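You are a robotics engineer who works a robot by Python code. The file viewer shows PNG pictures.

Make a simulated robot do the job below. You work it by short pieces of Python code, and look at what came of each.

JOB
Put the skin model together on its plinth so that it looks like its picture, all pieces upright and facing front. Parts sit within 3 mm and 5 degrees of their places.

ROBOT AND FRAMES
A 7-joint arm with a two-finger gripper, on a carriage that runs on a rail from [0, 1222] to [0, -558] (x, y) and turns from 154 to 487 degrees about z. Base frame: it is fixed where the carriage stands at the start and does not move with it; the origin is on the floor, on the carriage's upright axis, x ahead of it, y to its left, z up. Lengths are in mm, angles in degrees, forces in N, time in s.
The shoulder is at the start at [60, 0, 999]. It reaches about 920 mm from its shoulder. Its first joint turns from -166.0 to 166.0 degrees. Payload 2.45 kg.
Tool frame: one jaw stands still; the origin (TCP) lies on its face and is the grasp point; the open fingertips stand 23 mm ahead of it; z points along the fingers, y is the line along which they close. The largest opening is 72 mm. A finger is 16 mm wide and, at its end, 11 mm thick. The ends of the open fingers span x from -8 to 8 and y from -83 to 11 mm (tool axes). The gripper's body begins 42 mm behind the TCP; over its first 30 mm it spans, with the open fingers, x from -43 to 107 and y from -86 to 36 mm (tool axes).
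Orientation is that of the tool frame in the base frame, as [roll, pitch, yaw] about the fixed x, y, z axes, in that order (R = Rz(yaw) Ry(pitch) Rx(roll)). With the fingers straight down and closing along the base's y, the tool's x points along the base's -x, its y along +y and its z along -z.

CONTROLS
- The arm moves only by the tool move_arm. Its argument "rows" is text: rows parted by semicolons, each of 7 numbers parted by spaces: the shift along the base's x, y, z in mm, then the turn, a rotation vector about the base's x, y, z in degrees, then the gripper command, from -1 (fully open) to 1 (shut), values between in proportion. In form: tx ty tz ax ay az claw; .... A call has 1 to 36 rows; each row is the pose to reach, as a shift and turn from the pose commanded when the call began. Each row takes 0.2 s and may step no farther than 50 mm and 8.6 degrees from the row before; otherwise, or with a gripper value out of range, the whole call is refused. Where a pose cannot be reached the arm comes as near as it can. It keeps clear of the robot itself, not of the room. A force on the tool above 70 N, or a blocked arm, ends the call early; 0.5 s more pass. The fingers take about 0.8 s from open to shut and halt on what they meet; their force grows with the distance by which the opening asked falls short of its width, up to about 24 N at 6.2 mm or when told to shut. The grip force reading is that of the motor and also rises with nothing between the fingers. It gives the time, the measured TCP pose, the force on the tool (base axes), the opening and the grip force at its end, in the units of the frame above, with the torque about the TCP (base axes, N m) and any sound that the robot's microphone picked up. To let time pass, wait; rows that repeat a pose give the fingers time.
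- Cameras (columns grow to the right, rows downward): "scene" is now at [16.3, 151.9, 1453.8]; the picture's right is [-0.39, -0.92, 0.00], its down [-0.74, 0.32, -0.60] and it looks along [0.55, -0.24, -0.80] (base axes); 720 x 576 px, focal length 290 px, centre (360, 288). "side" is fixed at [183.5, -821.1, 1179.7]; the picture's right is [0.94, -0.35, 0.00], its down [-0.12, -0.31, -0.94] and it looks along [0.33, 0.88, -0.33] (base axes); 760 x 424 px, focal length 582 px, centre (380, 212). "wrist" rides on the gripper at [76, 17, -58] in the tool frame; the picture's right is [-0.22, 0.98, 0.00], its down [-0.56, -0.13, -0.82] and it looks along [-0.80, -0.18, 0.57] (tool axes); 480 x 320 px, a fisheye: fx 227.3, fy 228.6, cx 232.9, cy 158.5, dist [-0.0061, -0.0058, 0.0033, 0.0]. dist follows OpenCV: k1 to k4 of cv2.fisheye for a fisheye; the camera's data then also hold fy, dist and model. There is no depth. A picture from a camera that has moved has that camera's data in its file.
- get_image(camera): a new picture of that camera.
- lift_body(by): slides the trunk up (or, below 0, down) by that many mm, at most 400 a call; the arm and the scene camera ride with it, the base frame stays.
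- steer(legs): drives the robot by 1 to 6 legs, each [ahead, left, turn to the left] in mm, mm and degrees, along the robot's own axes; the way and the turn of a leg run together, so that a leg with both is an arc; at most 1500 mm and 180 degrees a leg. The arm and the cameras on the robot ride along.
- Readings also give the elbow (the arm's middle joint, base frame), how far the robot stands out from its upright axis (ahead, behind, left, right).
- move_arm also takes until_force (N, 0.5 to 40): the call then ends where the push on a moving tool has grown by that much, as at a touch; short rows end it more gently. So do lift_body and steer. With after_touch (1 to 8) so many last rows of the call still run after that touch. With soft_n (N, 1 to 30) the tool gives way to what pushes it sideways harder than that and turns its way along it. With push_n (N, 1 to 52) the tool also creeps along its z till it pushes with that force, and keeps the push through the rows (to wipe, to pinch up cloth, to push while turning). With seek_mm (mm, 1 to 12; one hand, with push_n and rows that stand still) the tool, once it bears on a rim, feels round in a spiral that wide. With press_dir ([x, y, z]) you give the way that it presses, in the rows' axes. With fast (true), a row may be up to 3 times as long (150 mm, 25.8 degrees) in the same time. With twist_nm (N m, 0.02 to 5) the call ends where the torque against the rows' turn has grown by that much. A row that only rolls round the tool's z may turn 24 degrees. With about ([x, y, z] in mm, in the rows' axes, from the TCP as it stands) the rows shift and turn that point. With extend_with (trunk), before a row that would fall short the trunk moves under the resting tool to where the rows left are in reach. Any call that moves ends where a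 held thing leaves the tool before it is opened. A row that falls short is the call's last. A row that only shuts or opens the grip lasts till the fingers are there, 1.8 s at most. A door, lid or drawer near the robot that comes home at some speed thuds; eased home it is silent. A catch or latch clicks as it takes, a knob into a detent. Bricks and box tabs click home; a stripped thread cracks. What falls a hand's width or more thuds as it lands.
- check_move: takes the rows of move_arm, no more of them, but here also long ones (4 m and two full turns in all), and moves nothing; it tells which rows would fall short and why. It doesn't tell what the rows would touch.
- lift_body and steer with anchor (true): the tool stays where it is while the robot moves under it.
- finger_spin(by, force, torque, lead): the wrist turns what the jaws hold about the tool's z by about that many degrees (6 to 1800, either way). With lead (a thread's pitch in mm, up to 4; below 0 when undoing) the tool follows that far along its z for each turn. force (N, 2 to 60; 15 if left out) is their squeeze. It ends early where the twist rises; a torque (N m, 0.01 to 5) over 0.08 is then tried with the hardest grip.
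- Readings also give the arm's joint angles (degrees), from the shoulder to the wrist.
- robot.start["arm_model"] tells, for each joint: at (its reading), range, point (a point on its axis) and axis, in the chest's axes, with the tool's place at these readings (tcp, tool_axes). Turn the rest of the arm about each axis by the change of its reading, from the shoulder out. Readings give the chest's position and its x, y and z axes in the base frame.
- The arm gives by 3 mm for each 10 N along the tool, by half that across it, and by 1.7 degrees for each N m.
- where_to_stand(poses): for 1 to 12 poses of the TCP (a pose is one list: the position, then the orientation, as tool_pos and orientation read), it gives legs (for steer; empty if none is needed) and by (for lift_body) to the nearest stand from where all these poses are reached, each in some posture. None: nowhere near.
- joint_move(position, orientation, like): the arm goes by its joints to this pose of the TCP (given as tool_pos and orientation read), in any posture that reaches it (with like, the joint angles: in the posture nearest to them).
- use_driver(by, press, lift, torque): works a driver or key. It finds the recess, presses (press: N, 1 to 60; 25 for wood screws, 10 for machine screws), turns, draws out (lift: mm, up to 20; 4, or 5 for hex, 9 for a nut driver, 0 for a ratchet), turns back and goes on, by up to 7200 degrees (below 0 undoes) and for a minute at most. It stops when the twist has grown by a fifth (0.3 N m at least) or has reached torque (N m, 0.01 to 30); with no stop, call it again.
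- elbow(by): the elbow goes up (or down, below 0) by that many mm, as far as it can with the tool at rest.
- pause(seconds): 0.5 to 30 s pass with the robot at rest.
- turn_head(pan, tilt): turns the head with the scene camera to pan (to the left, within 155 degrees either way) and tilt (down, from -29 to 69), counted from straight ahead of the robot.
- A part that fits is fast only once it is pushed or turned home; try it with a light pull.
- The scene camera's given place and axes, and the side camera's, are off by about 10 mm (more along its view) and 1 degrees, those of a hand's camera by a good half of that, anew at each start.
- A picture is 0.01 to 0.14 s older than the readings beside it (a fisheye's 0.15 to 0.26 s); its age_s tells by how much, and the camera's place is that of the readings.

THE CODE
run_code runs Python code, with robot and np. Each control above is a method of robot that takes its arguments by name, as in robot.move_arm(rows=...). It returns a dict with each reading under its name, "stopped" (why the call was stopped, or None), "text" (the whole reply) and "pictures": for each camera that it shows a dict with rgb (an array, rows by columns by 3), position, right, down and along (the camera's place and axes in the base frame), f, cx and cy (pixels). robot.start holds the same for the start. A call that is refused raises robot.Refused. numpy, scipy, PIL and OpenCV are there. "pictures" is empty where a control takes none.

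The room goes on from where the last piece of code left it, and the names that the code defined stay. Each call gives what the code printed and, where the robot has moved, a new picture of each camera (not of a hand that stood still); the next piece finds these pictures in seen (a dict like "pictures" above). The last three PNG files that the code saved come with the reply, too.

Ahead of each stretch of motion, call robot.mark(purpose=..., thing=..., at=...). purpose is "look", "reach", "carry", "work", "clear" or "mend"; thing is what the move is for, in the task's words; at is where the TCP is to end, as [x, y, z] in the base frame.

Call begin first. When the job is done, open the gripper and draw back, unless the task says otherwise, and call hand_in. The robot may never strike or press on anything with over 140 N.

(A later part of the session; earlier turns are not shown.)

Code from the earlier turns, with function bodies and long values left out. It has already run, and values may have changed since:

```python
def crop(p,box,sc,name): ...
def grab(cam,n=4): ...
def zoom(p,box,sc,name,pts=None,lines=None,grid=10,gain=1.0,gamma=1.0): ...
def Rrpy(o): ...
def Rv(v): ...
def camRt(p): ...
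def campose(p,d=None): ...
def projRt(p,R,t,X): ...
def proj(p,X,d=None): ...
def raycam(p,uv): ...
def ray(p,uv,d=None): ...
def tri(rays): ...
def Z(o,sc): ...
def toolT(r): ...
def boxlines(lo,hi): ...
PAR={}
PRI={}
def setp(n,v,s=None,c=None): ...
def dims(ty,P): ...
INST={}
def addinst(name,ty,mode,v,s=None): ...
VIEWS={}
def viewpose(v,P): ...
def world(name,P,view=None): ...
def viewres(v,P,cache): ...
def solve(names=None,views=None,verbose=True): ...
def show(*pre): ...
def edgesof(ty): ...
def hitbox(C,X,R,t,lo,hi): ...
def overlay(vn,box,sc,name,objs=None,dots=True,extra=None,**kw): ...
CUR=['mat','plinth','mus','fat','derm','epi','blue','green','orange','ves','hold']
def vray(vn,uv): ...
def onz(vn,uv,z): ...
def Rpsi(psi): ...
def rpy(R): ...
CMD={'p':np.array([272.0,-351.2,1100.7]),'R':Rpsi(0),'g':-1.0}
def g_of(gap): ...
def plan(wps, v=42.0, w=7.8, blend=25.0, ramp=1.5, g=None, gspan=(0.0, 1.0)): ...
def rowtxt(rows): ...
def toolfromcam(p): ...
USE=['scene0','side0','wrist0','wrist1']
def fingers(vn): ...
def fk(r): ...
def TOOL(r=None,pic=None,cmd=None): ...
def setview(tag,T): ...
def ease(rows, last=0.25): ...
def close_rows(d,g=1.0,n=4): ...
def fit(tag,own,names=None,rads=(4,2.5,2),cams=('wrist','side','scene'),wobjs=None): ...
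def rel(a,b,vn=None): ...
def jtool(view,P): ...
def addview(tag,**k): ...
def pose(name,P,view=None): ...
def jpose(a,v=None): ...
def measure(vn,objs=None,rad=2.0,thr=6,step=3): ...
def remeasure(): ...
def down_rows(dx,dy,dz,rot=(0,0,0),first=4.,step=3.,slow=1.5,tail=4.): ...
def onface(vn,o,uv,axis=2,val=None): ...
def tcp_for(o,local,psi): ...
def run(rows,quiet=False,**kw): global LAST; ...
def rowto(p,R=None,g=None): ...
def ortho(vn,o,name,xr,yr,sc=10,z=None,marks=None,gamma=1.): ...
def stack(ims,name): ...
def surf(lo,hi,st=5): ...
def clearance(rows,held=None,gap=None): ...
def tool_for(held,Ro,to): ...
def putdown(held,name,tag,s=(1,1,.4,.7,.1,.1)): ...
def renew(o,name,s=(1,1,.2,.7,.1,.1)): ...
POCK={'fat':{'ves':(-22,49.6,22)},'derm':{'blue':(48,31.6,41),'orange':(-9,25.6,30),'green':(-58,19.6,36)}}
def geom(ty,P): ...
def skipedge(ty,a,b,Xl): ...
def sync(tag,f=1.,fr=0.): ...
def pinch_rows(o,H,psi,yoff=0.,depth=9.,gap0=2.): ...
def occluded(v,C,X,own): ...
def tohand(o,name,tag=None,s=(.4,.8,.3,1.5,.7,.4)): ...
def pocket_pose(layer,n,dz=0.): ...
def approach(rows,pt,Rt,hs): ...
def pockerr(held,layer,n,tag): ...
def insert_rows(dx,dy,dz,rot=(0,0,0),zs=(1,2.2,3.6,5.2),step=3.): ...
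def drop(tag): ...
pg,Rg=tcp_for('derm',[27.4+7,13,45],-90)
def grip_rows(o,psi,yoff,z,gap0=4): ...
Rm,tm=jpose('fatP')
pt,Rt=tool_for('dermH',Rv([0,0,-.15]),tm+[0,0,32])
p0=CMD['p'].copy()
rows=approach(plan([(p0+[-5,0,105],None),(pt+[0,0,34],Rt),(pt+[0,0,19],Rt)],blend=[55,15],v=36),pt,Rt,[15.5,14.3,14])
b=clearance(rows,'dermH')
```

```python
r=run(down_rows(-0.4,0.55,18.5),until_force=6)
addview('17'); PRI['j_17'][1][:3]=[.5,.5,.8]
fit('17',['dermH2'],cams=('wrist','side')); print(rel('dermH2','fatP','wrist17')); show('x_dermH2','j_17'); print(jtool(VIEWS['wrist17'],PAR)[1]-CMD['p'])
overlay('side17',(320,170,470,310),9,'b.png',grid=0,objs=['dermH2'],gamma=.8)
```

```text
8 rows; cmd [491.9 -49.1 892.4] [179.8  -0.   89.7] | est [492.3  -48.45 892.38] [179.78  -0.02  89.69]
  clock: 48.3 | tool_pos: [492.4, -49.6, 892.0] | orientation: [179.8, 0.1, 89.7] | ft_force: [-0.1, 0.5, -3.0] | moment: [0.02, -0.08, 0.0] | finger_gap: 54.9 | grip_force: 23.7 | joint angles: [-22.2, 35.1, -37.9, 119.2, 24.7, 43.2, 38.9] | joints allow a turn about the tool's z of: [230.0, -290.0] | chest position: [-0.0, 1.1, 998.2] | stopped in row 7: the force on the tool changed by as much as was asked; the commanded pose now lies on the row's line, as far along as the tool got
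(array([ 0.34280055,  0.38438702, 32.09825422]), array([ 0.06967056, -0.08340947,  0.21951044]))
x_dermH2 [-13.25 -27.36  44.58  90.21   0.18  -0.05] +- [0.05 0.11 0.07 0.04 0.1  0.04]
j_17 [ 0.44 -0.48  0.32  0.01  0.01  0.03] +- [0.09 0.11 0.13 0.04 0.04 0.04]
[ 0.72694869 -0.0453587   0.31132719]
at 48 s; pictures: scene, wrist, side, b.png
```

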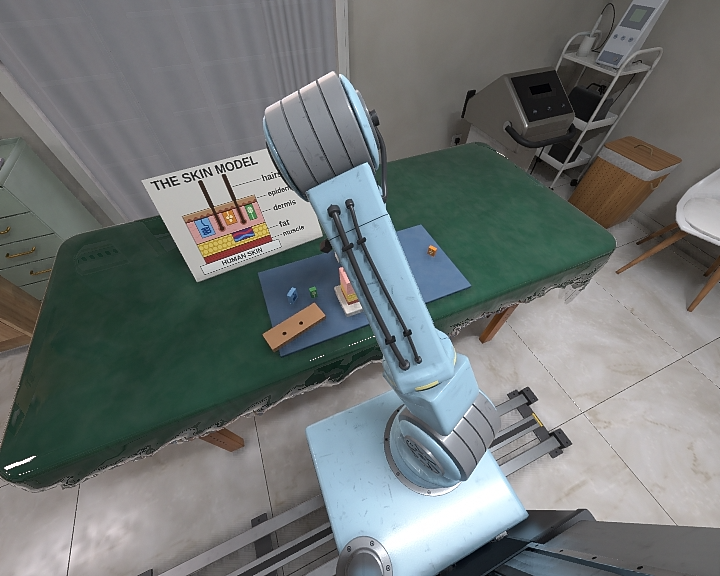

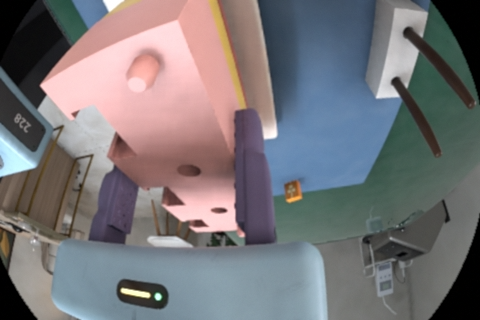

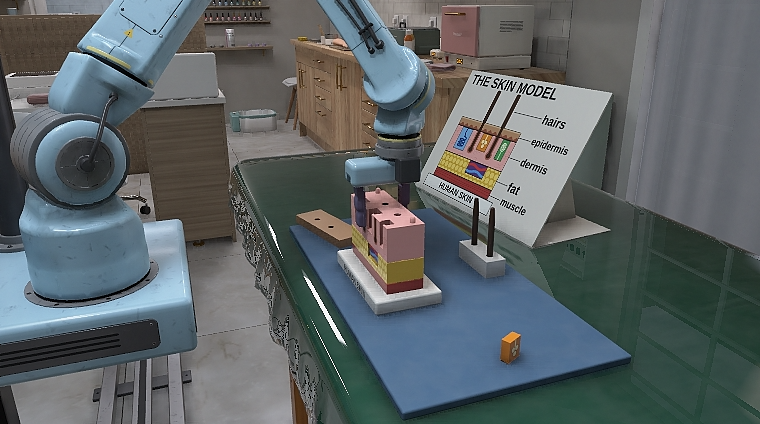

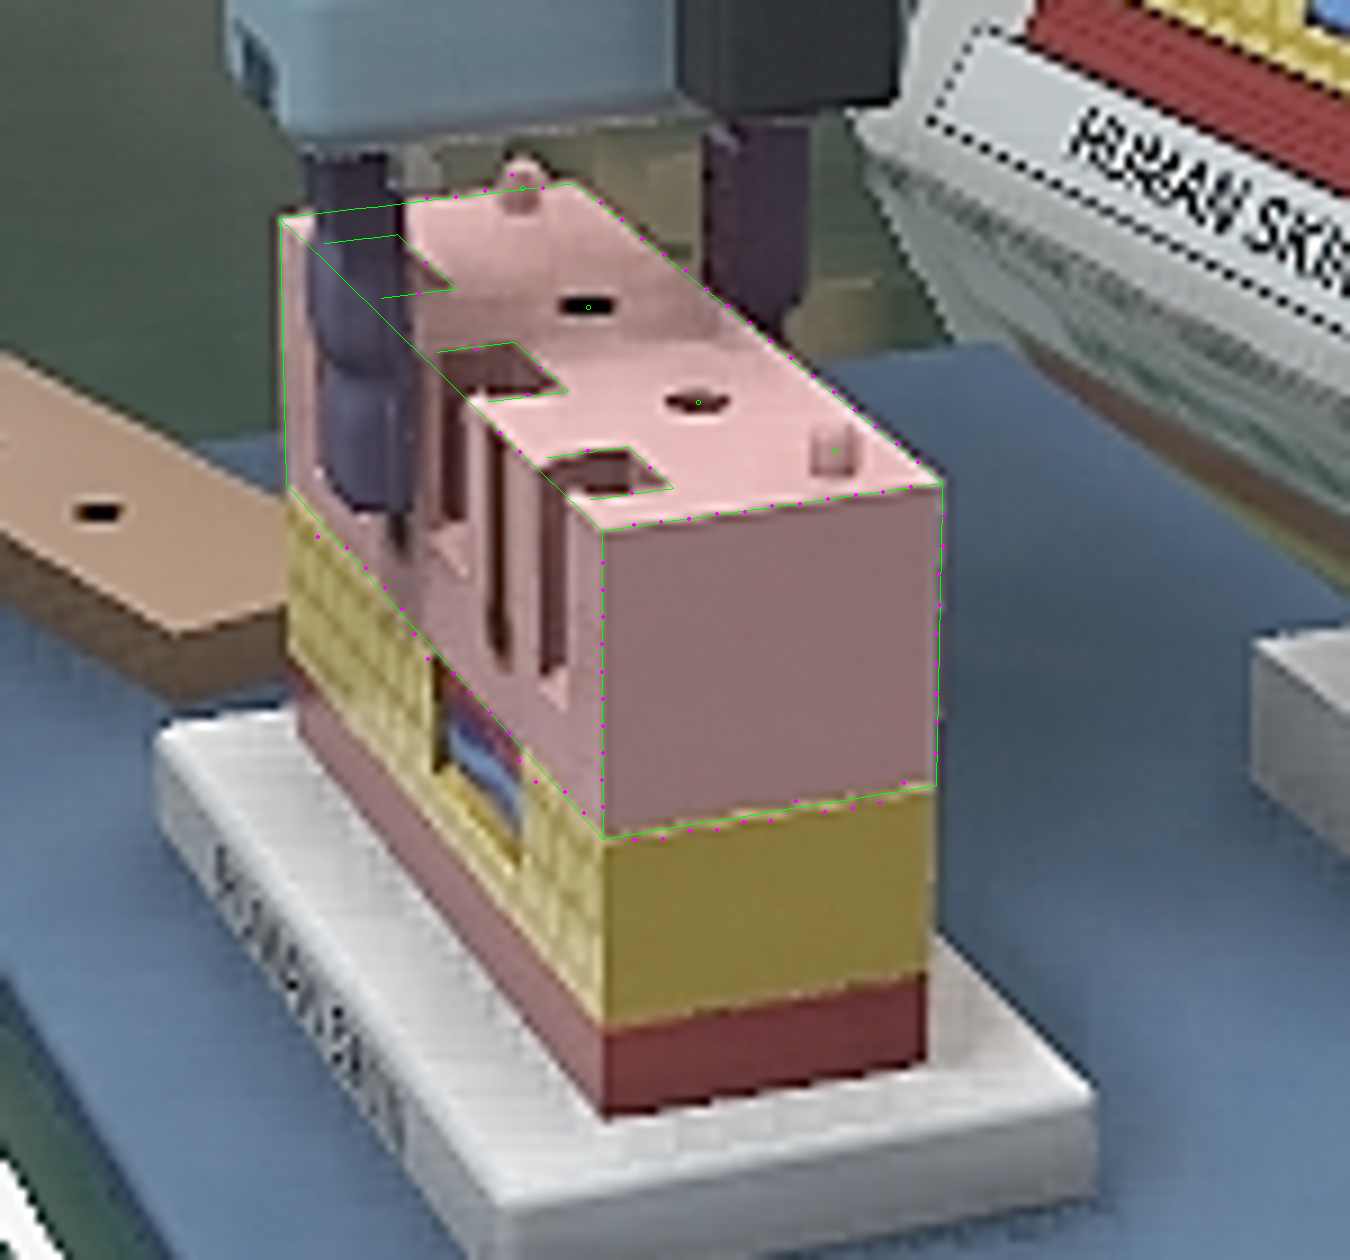

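```python
CMD['p']=CMD['p']+[.4,0,-.2]; p0=CMD['p'].copy()
putdown('dermH2','dermP','17',s=(.5,.5,.3,.4,.1,.1))
pg,Rg=tcp_for('blue',[6+2.5,0,39.4-9+23],-90); print(pg)
g0=CMD['g']; CMD['g']=g_of(64)
rows=approach(plan([(p0+[3,0,3],None),(p0+[3,0,62],None),(pg+[0,0,105],Rg),(pg+[0,0,26],None)],blend=[2,22,60],g=g_of(26),gspan=(.3,1)),pg,Rg,[22.6,22])
b=clearance(rows); CMD['g']=g0
assert min(v[0] for k,v in b.items() if k!='dermP')>7
robot.mark(purpose='clear',thing='dermis layer',at=(p0+[3,0,55]).round(1).tolist())
r=run([[0,0,0,0,0,0,g_of(64)]],quiet=True)
robot.mark(purpose='reach',thing='sweat gland block',at=pg.round(1).tolist())
r=run(rows); addview('18'); PRI['j_18'][1][:3]=[.6,.6,1.5]
fit('18',['dermP'],cams=('wrist','side')); solve(views=USE,verbose=False); fit('18',['dermP'],cams=('wrist','side'),rads=(2,)); solve(views=USE,verbose=False)
show('x_dermP','x_blue','d_blue','x_green','j_18'); print(jtool(VIEWS['wrist18'],PAR)[1]-CMD['p'])
overlay('wrist18',(0,0,480,320),3,'a.png',grid=0,gamma=.8)
```

```text
[535.95793645 155.56475792 831.36214362]
clearance {'fatP': (24.8, 0.25), 'fatPpL': (21.9, 0.25), 'dermP': (0.2, 0.25), 'dermPpL': (16.7, 4.25), 'blue': (13.1, 12.0), 'green': (28.4, 12.0)}
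12 rows; cmd [536.  155.6 853.4] [180.    0.  135.1] | est [535.36 156.18 852.92] [-179.72    0.08  134.98]
  clock: 51.5 | tool_pos: [535.7, 155.9, 852.5] | orientation: [-179.7, 0.1, 135.0] | ft_force: [0.1, 0.7, 0.2] | moment: [-0.01, -0.02, 0.0] | finger_gap: 25.7 | grip_force: 0.0 | joint angles: [-34.6, 42.3, -23.2, 106.6, 15.1, 42.5, 29.5] | joints allow a turn about the tool's z of: [240.0, -260.0] | chest position: [-0.0, 1.1, 998.3]
d_blue [11.64 29.77 39.6 ] +- [0.09 0.13 0.11]
x_blue [530.12 149.81  45.43] +- [0.2  0.2  0.24]
x_green [521.31  92.64  -7.15] +- [0.23 0.26 0.97]
x_dermP [464.9  -62.38 848.11   0.02   0.06  -0.04] +- [0.16 0.34 0.17 0.09 0.07 0.09]
j_18 [-0.73 -1.37  0.35  0.03 -0.02 -0.02] +- [0.21 0.23 0.18 0.04 0.04 0.04]
[-1.1174355  -0.97683649  0.06673782]
at 52 s; pictures: scene, wrist, side, a.png
```

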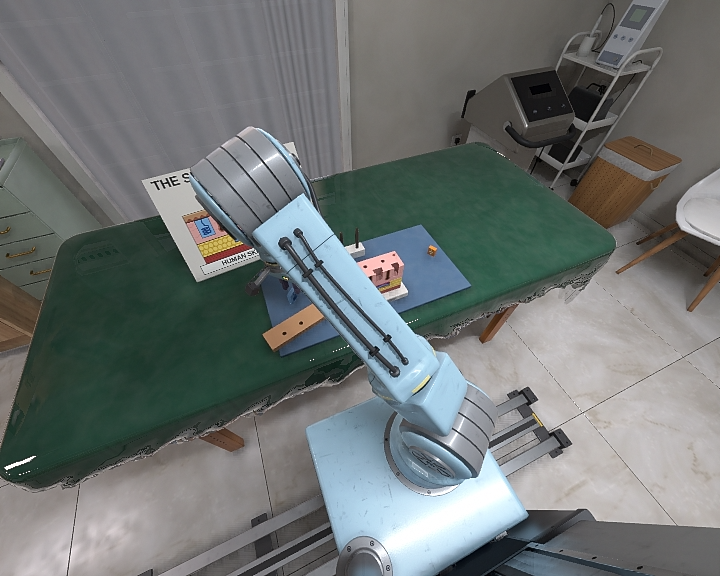

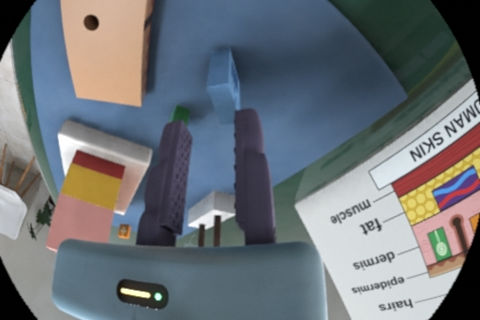

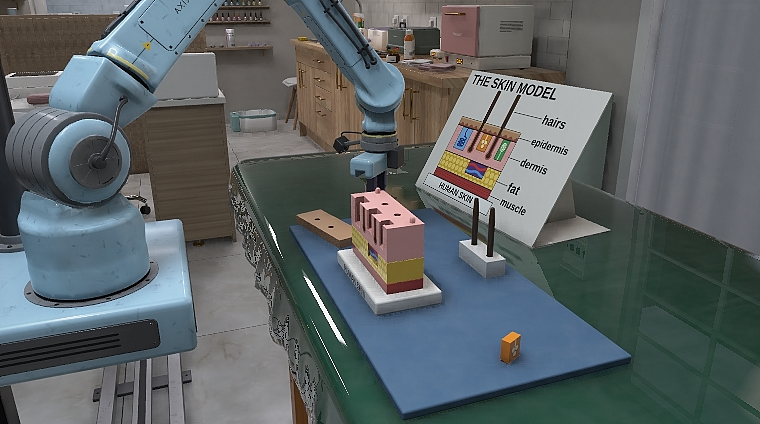

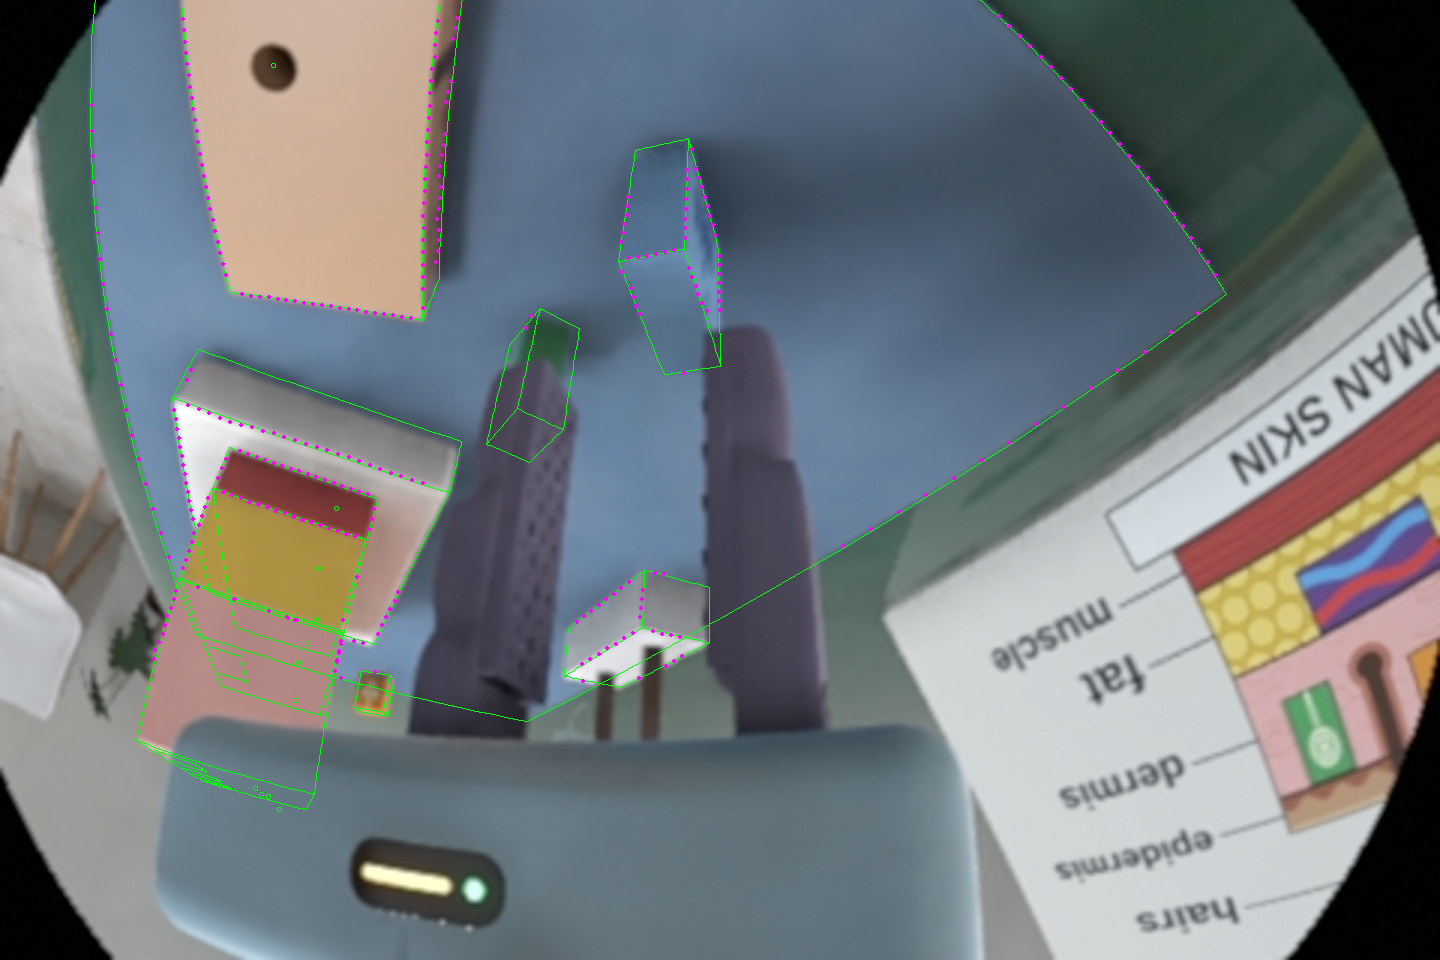

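```python
sync('18',.8,.5)
def grasp_insert(o,psi,tag,yoff=0.):
    rows=pinch_rows(o,PAR['d_'+o][2],psi,yoff,gap0=2.5)
    r=run(rows); assert 9.5<r['finger_gap']<13
    addview(tag); PRI['j_'+tag][1][:3]=[.7,.7,.8]
    fit(tag,[],cams=('wrist',),wobjs=[k for k in CUR if k!=o])
    tohand(o,o+'H',tag,s=(.3,.8,.25,1.5,.7,.25))
    for c in('wrist','side','scene'): VIEWS[c+tag]['objs']=list(CUR)
    fit(tag,[o+'H'],cams=('wrist',),rads=(3,2,2)); show('x_'+o+'H','j_'+tag)
    overlay('wrist'+tag,(160,30,290,180),8,'a.png',grid=0,gamma=.7)
grasp_insert('blue',-90,'19')
```

```text
sync [-1.12 -0.98  0.07] [-0.22  0.12 -0.13]
7 rows; cmd [534.3 154.1 831.5] [-180.     0.   135.4] | est [534.8  156.35 831.38] [179.87  -0.13 135.45]
  clock: 53.5 | tool_pos: [535.6, 155.7, 831.0] | orientation: [179.9, -0.1, 135.4] | ft_force: [1.1, 0.3, -0.1] | moment: [0.0, -0.01, 0.01] | finger_gap: 10.8 | grip_force: 23.9 | joint angles: [-33.2, 44.3, -21.3, 107.1, 17.5, 39.1, 28.6] | joints allow a turn about the tool's z of: [240.0, -260.0] | chest position: [-0.1, 1.1, 998.3]
blueH prior [ 0.04 -7.51 53.49 89.98  0.13 -0.14]
j_19 [ 0.62 -1.39  0.07  0.01 -0.   -0.  ] +- [0.06 0.17 0.13 0.04 0.04 0.03]
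x_blueH [-0.19 -7.02 53.52 86.06  0.73 -0.53] +- [0.21 0.17 0.18 0.43 0.25 0.2 ]
at 54 s; pictures: scene, wrist, side, a.png
```

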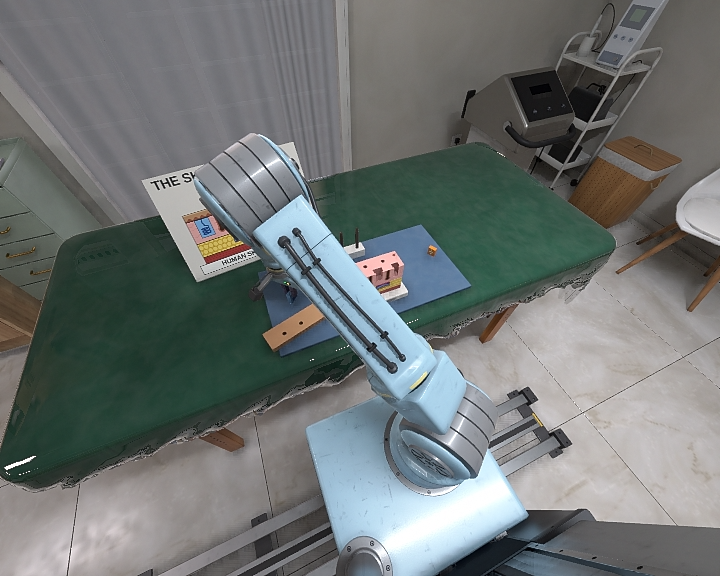

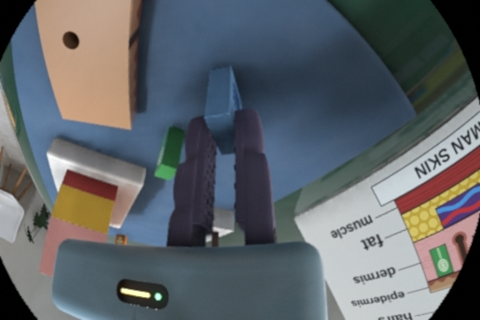

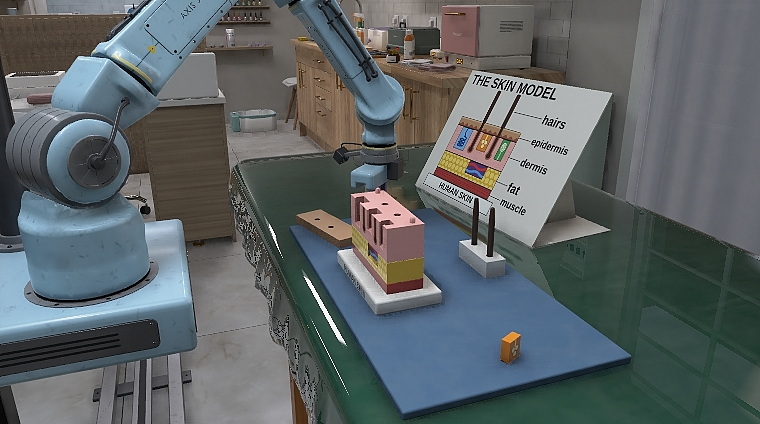

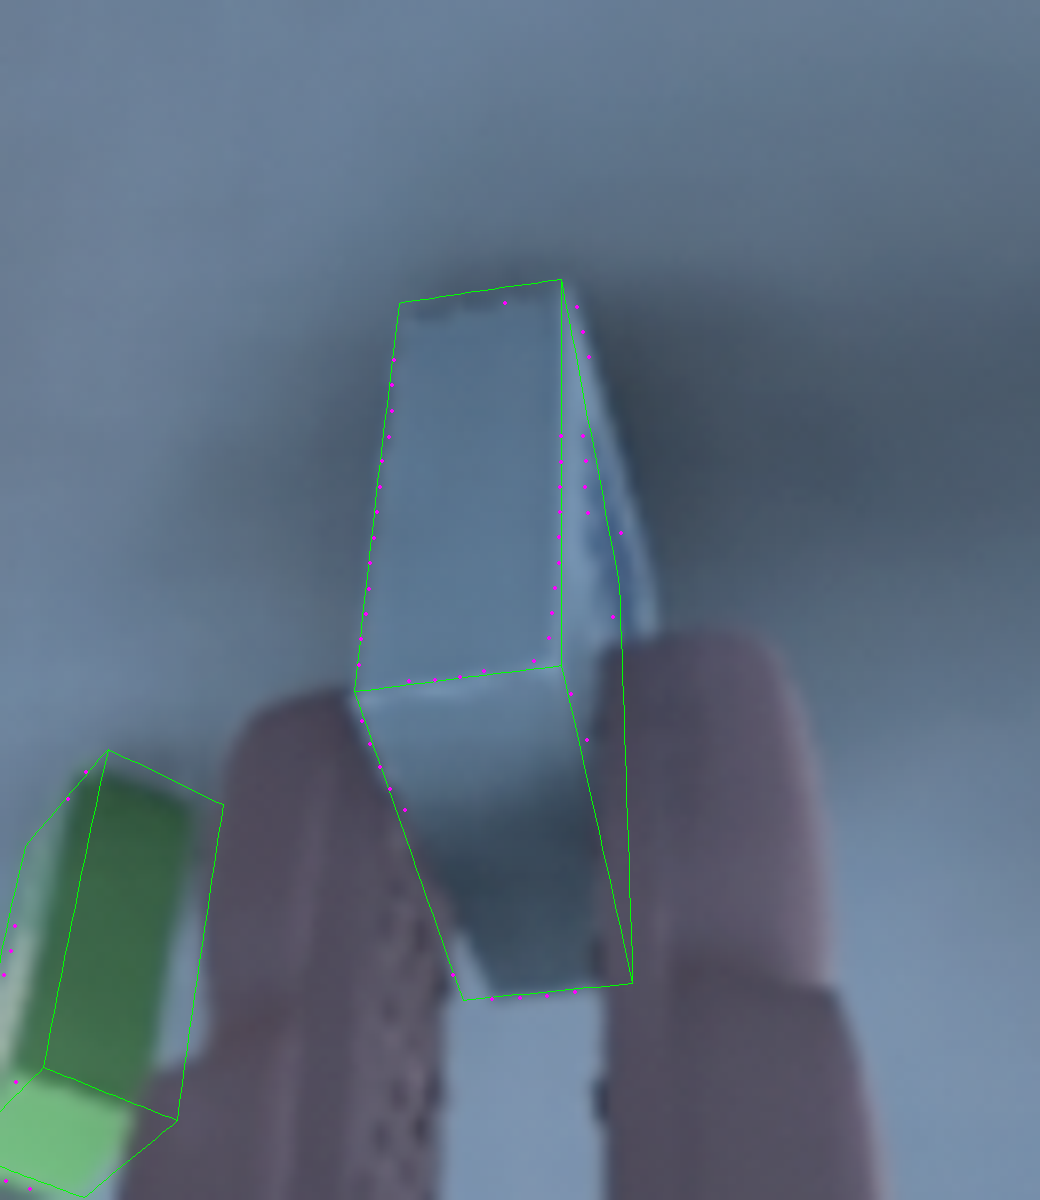

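```python
def squareprior(h,psi):
    v=PRI['x_'+h][0]; setp('x_'+h,[v[0],-5.85,v[2],-psi,0,v[5]],[.3,.3,.25,.4,.4,.25])
squareprior('blueH',-90)
fit('19',['blueH'],cams=('wrist',),rads=(1.5,1.5)); show('x_blueH','j_19')
overlay('wrist19',(160,30,290,180),8,'a.png',grid=0,gamma=.7)
overlay('wrist19',(0,0,480,320),3,'b.png',grid=0,gamma=.7)
```

```text
j_19 [ 0.61 -1.4   0.06  0.01 -0.   -0.  ] +- [0.06 0.17 0.13 0.04 0.04 0.03]
x_blueH [ 0.09 -5.46 53.41 90.31 -0.2  -0.44] +- [0.21 0.08 0.18 0.23 0.17 0.19]
at 54 s; pictures: a.png, b.png
```

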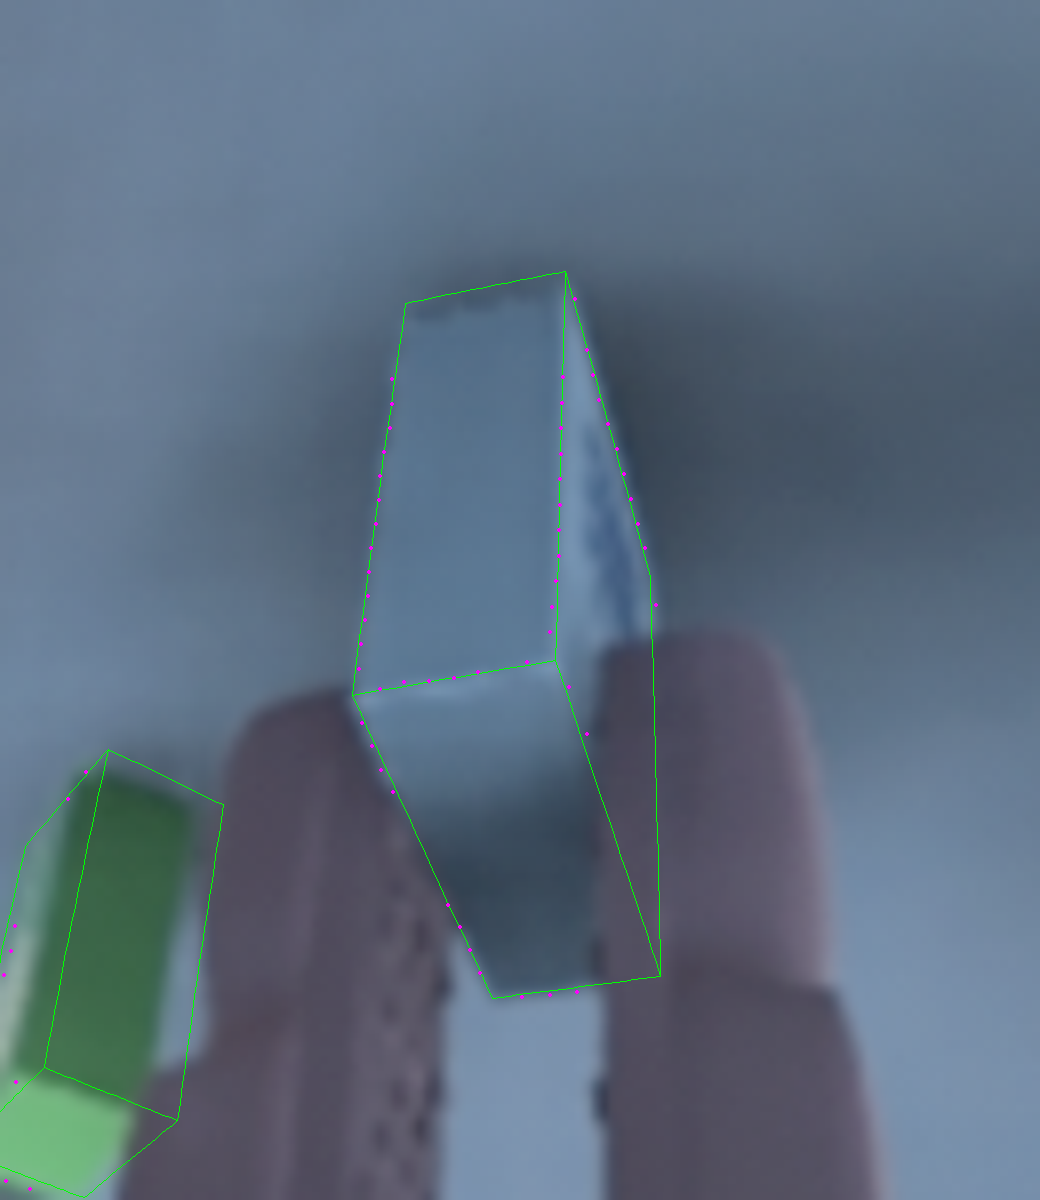

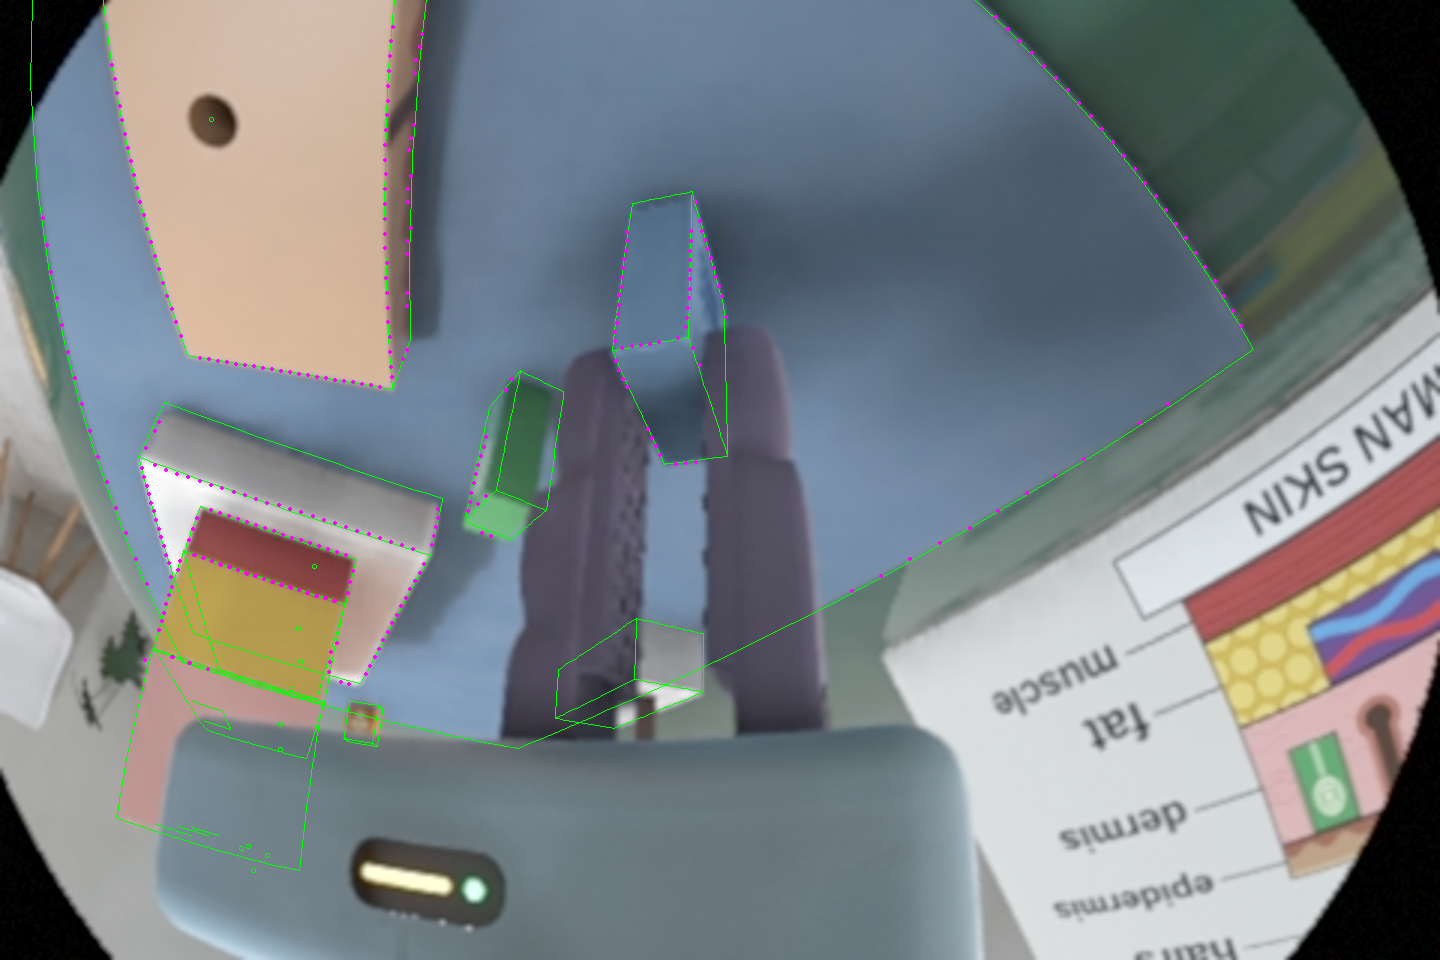

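```python
z8=Z((160,30),8)
VIEWS['wrist19']['pts']+=[('green',k,np.array(z8(*uv)),.6) for k,uv in dict(FLD=(82,762),BLD=(194,810),BLT=(143,1105),FLT=(10,1068),BRT=(85,1200)).items()]
for vn in USE: VIEWS[vn]['edges'].pop('green',None)
solve(names=['x_green'],views=USE,verbose=False); show('x_green')
PRI['k_x']=(np.array([-11.15,-24.35]),np.array([.1,.1])); PAR['k_x'][:]=[-11.15,-24.35]
def carry_insert(n,thing,tag,lift):
    h=n+'H'; pt,Rt=tool_for(h,*pocket_pose('dermP',n)); print(pt,rpy(Rt)); p0=CMD['p'].copy()
    rows=approach(plan([(np.r_[p0[:2]+lift,pt[2]+26],None),(pt+[0,0,26],Rt),(pt+[0,0,8.5],Rt)],blend=[70,14],v=36),pt,Rt,[5.5,4,3.3,3.1])
    b=clearance(rows,h); assert min([v[0] for k,v in b.items() if k!='dermP'])>8 and b['dermP'][0]>2.6
    robot.mark(purpose='carry',thing=thing,at=(pt-[0,0,PAR['x_'+h][2]-24.2]).round(1).tolist())
    r=run(rows); addview(tag); PRI['j_'+tag][1][:3]=[.8,.8,1.]
    fit(tag,[h,'dermP'],cams=('wrist','side'),rads=(3,),wobjs=[k for k in CUR if k!=h])
    fit(tag,[h,'dermP'],cams=('wrist','side'),rads=(1.5,1.5)); pockerr(h,'dermP',n,tag)
    solve(views=USE,verbose=False); e=pockerr(h,'dermP',n,tag); show('x_'+h,'x_dermP','j_'+tag,'k_x','k_'+n)
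    overlay('wrist'+tag,(150,10,300,170),8,'a.png',grid=0,gamma=.7,objs=[h,'dermP'])
    zoom(VIEWS['wrist'+tag],(150,10,300,170),8,'c.png',grid=0,gamma=.7)
    overlay('side'+tag,(335,160,425,250),13,'b.png',grid=0,objs=[h,'dermP'],gamma=.7)
    return e
sync('19',.8,.6)
e,a=carry_insert('blue','sweat gland block','20',np.array([-5,-10]))
```

```text
x_green [520.14  91.46   0.4 ] +- [0.24 0.4  1.35]
sync [ 1.08  0.86 -0.1 ] [0.19 0.   0.02]
[452.75302251 -14.97520295 951.54181204] [-179.7956411    -0.44313553   89.70703747]
clearance {'dermP': (3.1, 15.0), 'dermPpL': (16.4, 8.5)}
15 rows; cmd [452.8 -15.  954.6] [-179.8   -0.4   89.7] | est [451.94 -14.6  954.44] [-179.84   -0.39   89.92]
  clock: 56.8 | tool_pos: [451.0, -16.0, 954.5] | orientation: [-179.8, -0.4, 89.9] | ft_force: [0.1, 0.2, 0.2] | moment: [0.0, 0.0, -0.05] | finger_gap: 10.8 | grip_force: 24.1 | joint angles: [-33.0, 24.0, -43.9, 124.0, 13.2, 48.2, 49.1] | joints allow a turn about the tool's z of: [230.0, -290.0] | chest position: [-0.1, 1.1, 998.0]
off pocket [-0.23 -0.86  4.03] [ 0.19 -0.    0.07] | true-cmd [-0.22  0.07  0.66]
off pocket [-0.23 -0.62  3.98] [ 0.16 -0.1   0.31] | true-cmd [-0.3  -0.09  0.78]
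k_x [-11.2  -24.35] +- [0.03 0.1 ]
k_blue [48.2 31.1 41. ] +- [0.09 0.15 1.  ]
x_dermP [464.89 -62.35 848.05   0.02   0.03  -0.03] +- [0.14 0.24 0.15 0.06 0.05 0.08]
x_blueH [-0.33 -5.46 53.36 90.41 -0.27 -0.26] +- [0.2  0.11 0.18 0.19 0.13 0.18]
j_20 [ 0.23 -0.33  0.91  0.03  0.01 -0.  ] +- [0.17 0.26 0.21 0.04 0.04 0.04]
at 57 s; pictures: scene, wrist, side, a.png, c.png, b.png
```

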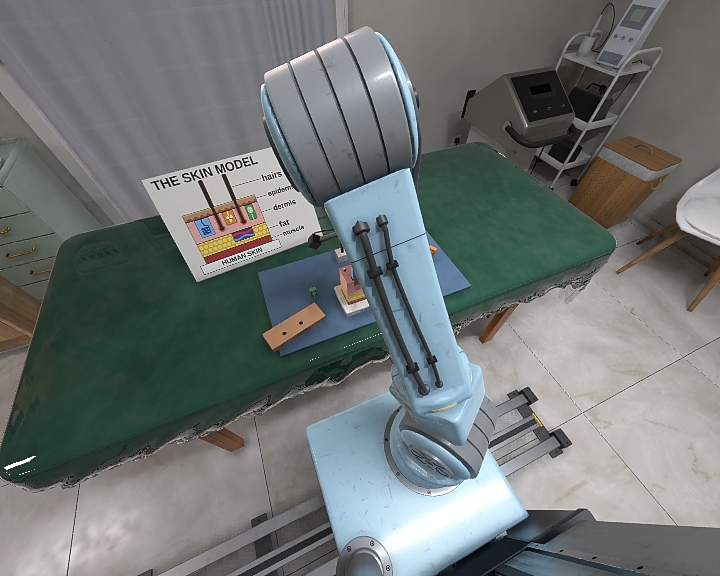

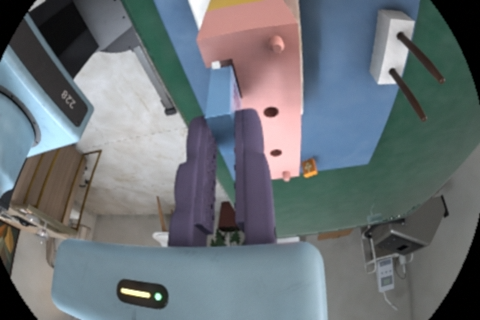

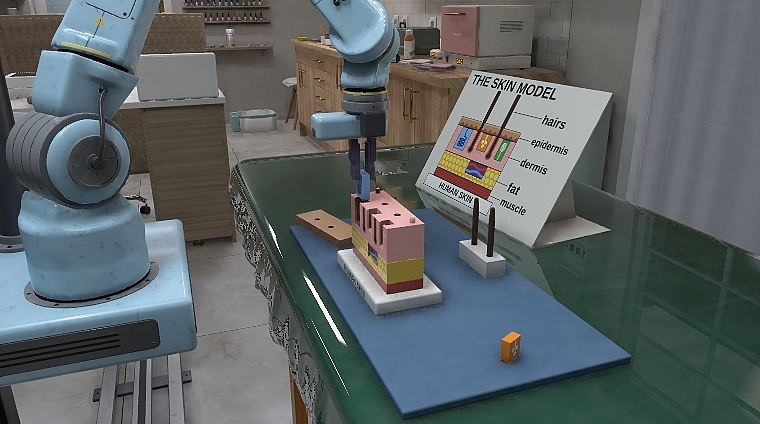

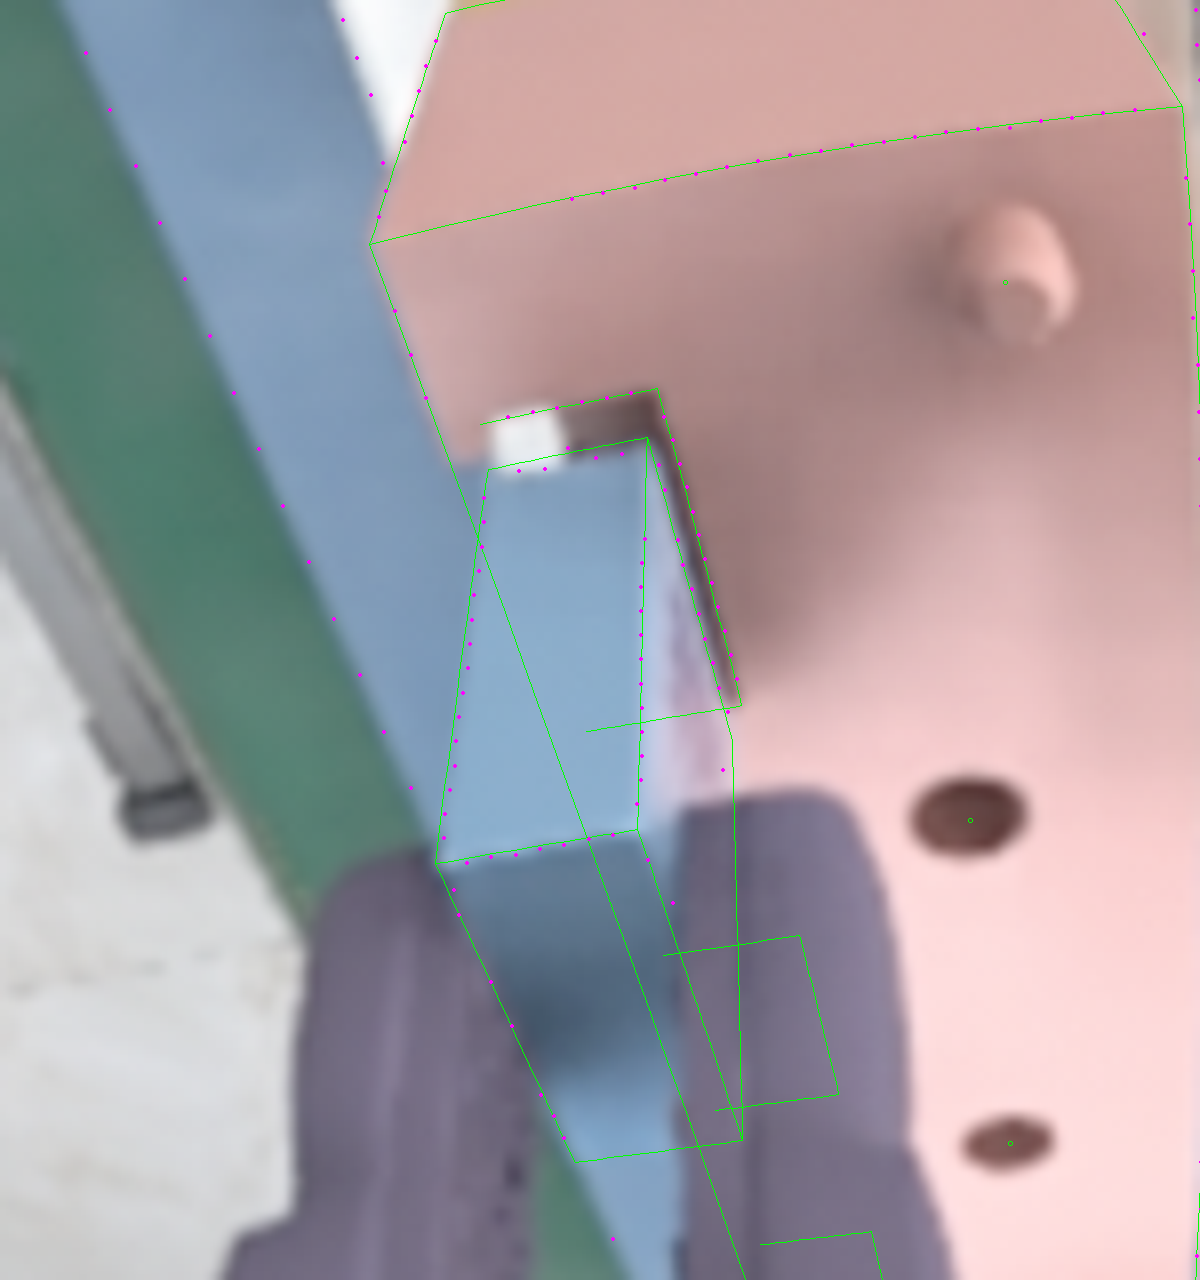

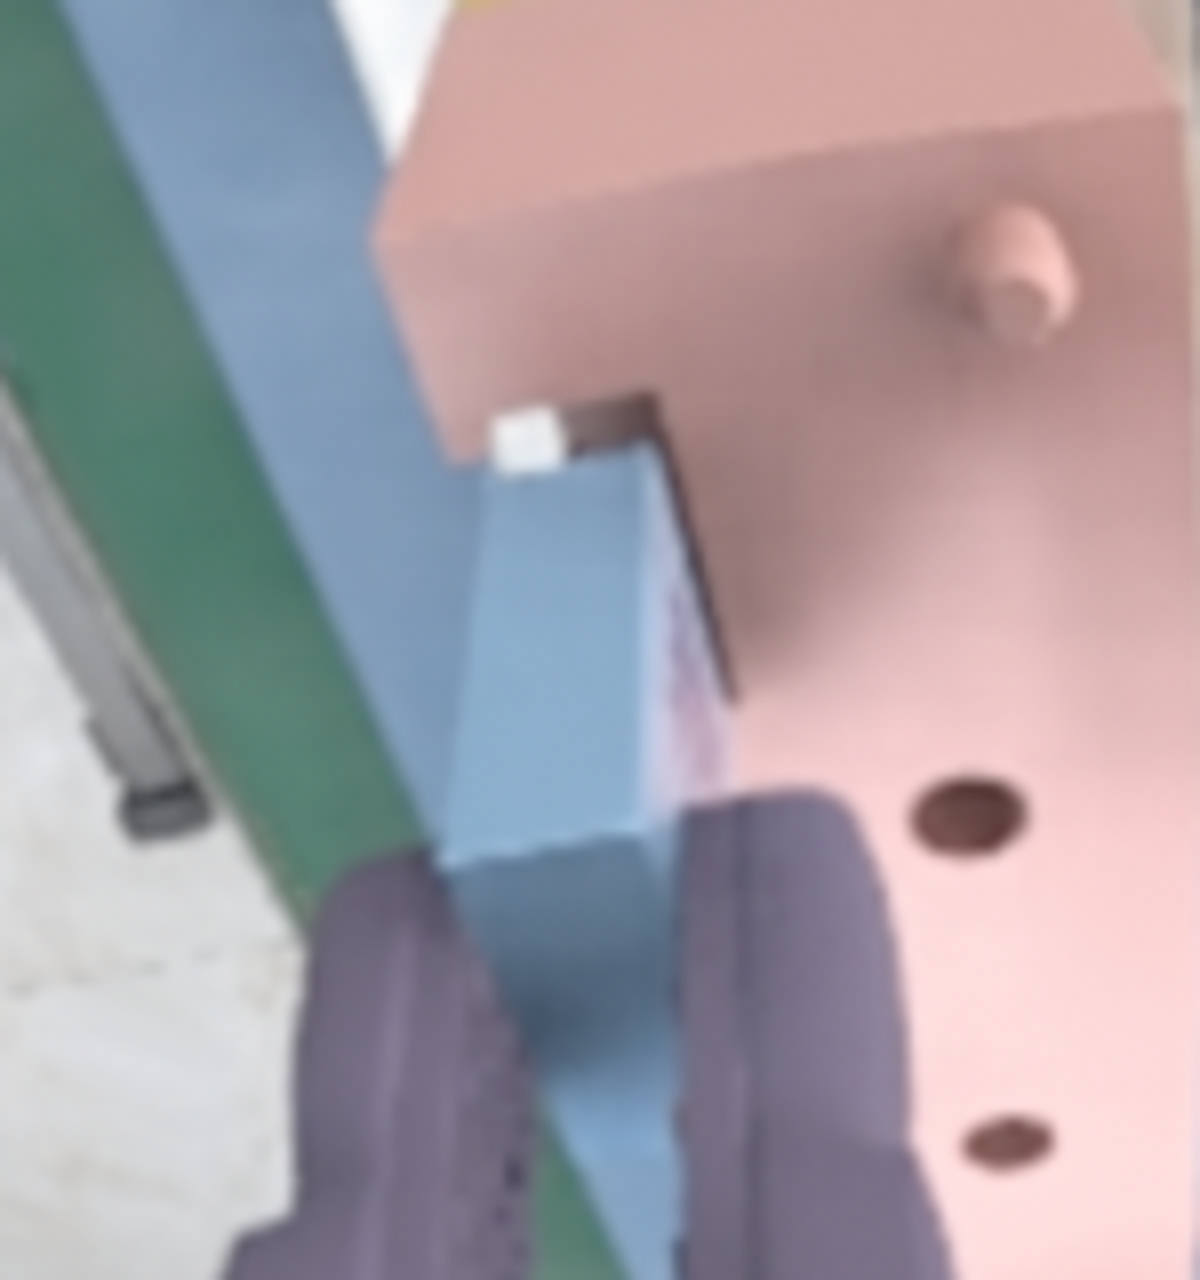

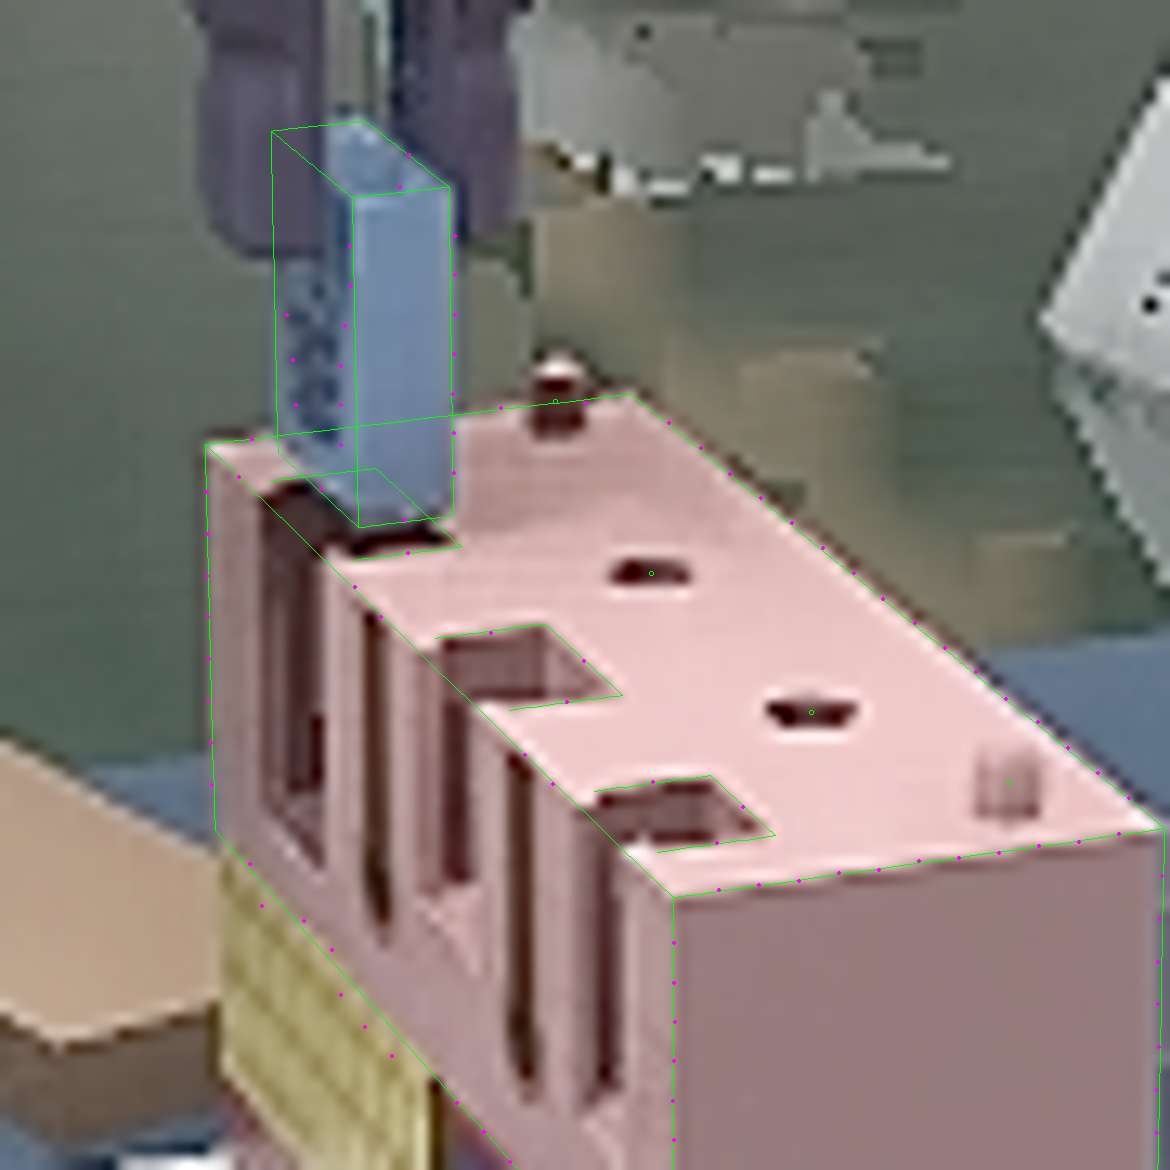

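```python
r=run(insert_rows(.2,.5,33.,(0,0,-.15),step=4.5),until_force=3.5); addview('21')
zoom(VIEWS['wrist21'],(150,10,300,170),6,'a.png',grid=0,gamma=.7)
zoom(VIEWS['side21'],(335,160,425,250),11,'b.png',grid=0,gamma=.7);
```

```text
11 rows; cmd [453.  -14.5 921.6] [-179.8   -0.4   89.6] | est [452.6  -14.24 921.16] [-179.89   -0.42   89.45]
  clock: 59.4 | tool_pos: [453.4, -13.6, 920.3] | orientation: [-179.9, -0.4, 89.5] | ft_force: [-0.5, -0.6, -0.9] | moment: [-0.02, 0.02, -0.01] | finger_gap: 10.8 | grip_force: 23.9 | joint angles: [-29.7, 27.6, -40.3, 125.8, 19.7, 42.7, 46.7] | joints allow a turn about the tool's z of: [230.0, -300.0] | chest position: [-0.0, 1.1, 998.0]
at 59 s; pictures: scene, wrist, side, a.png, b.png
```

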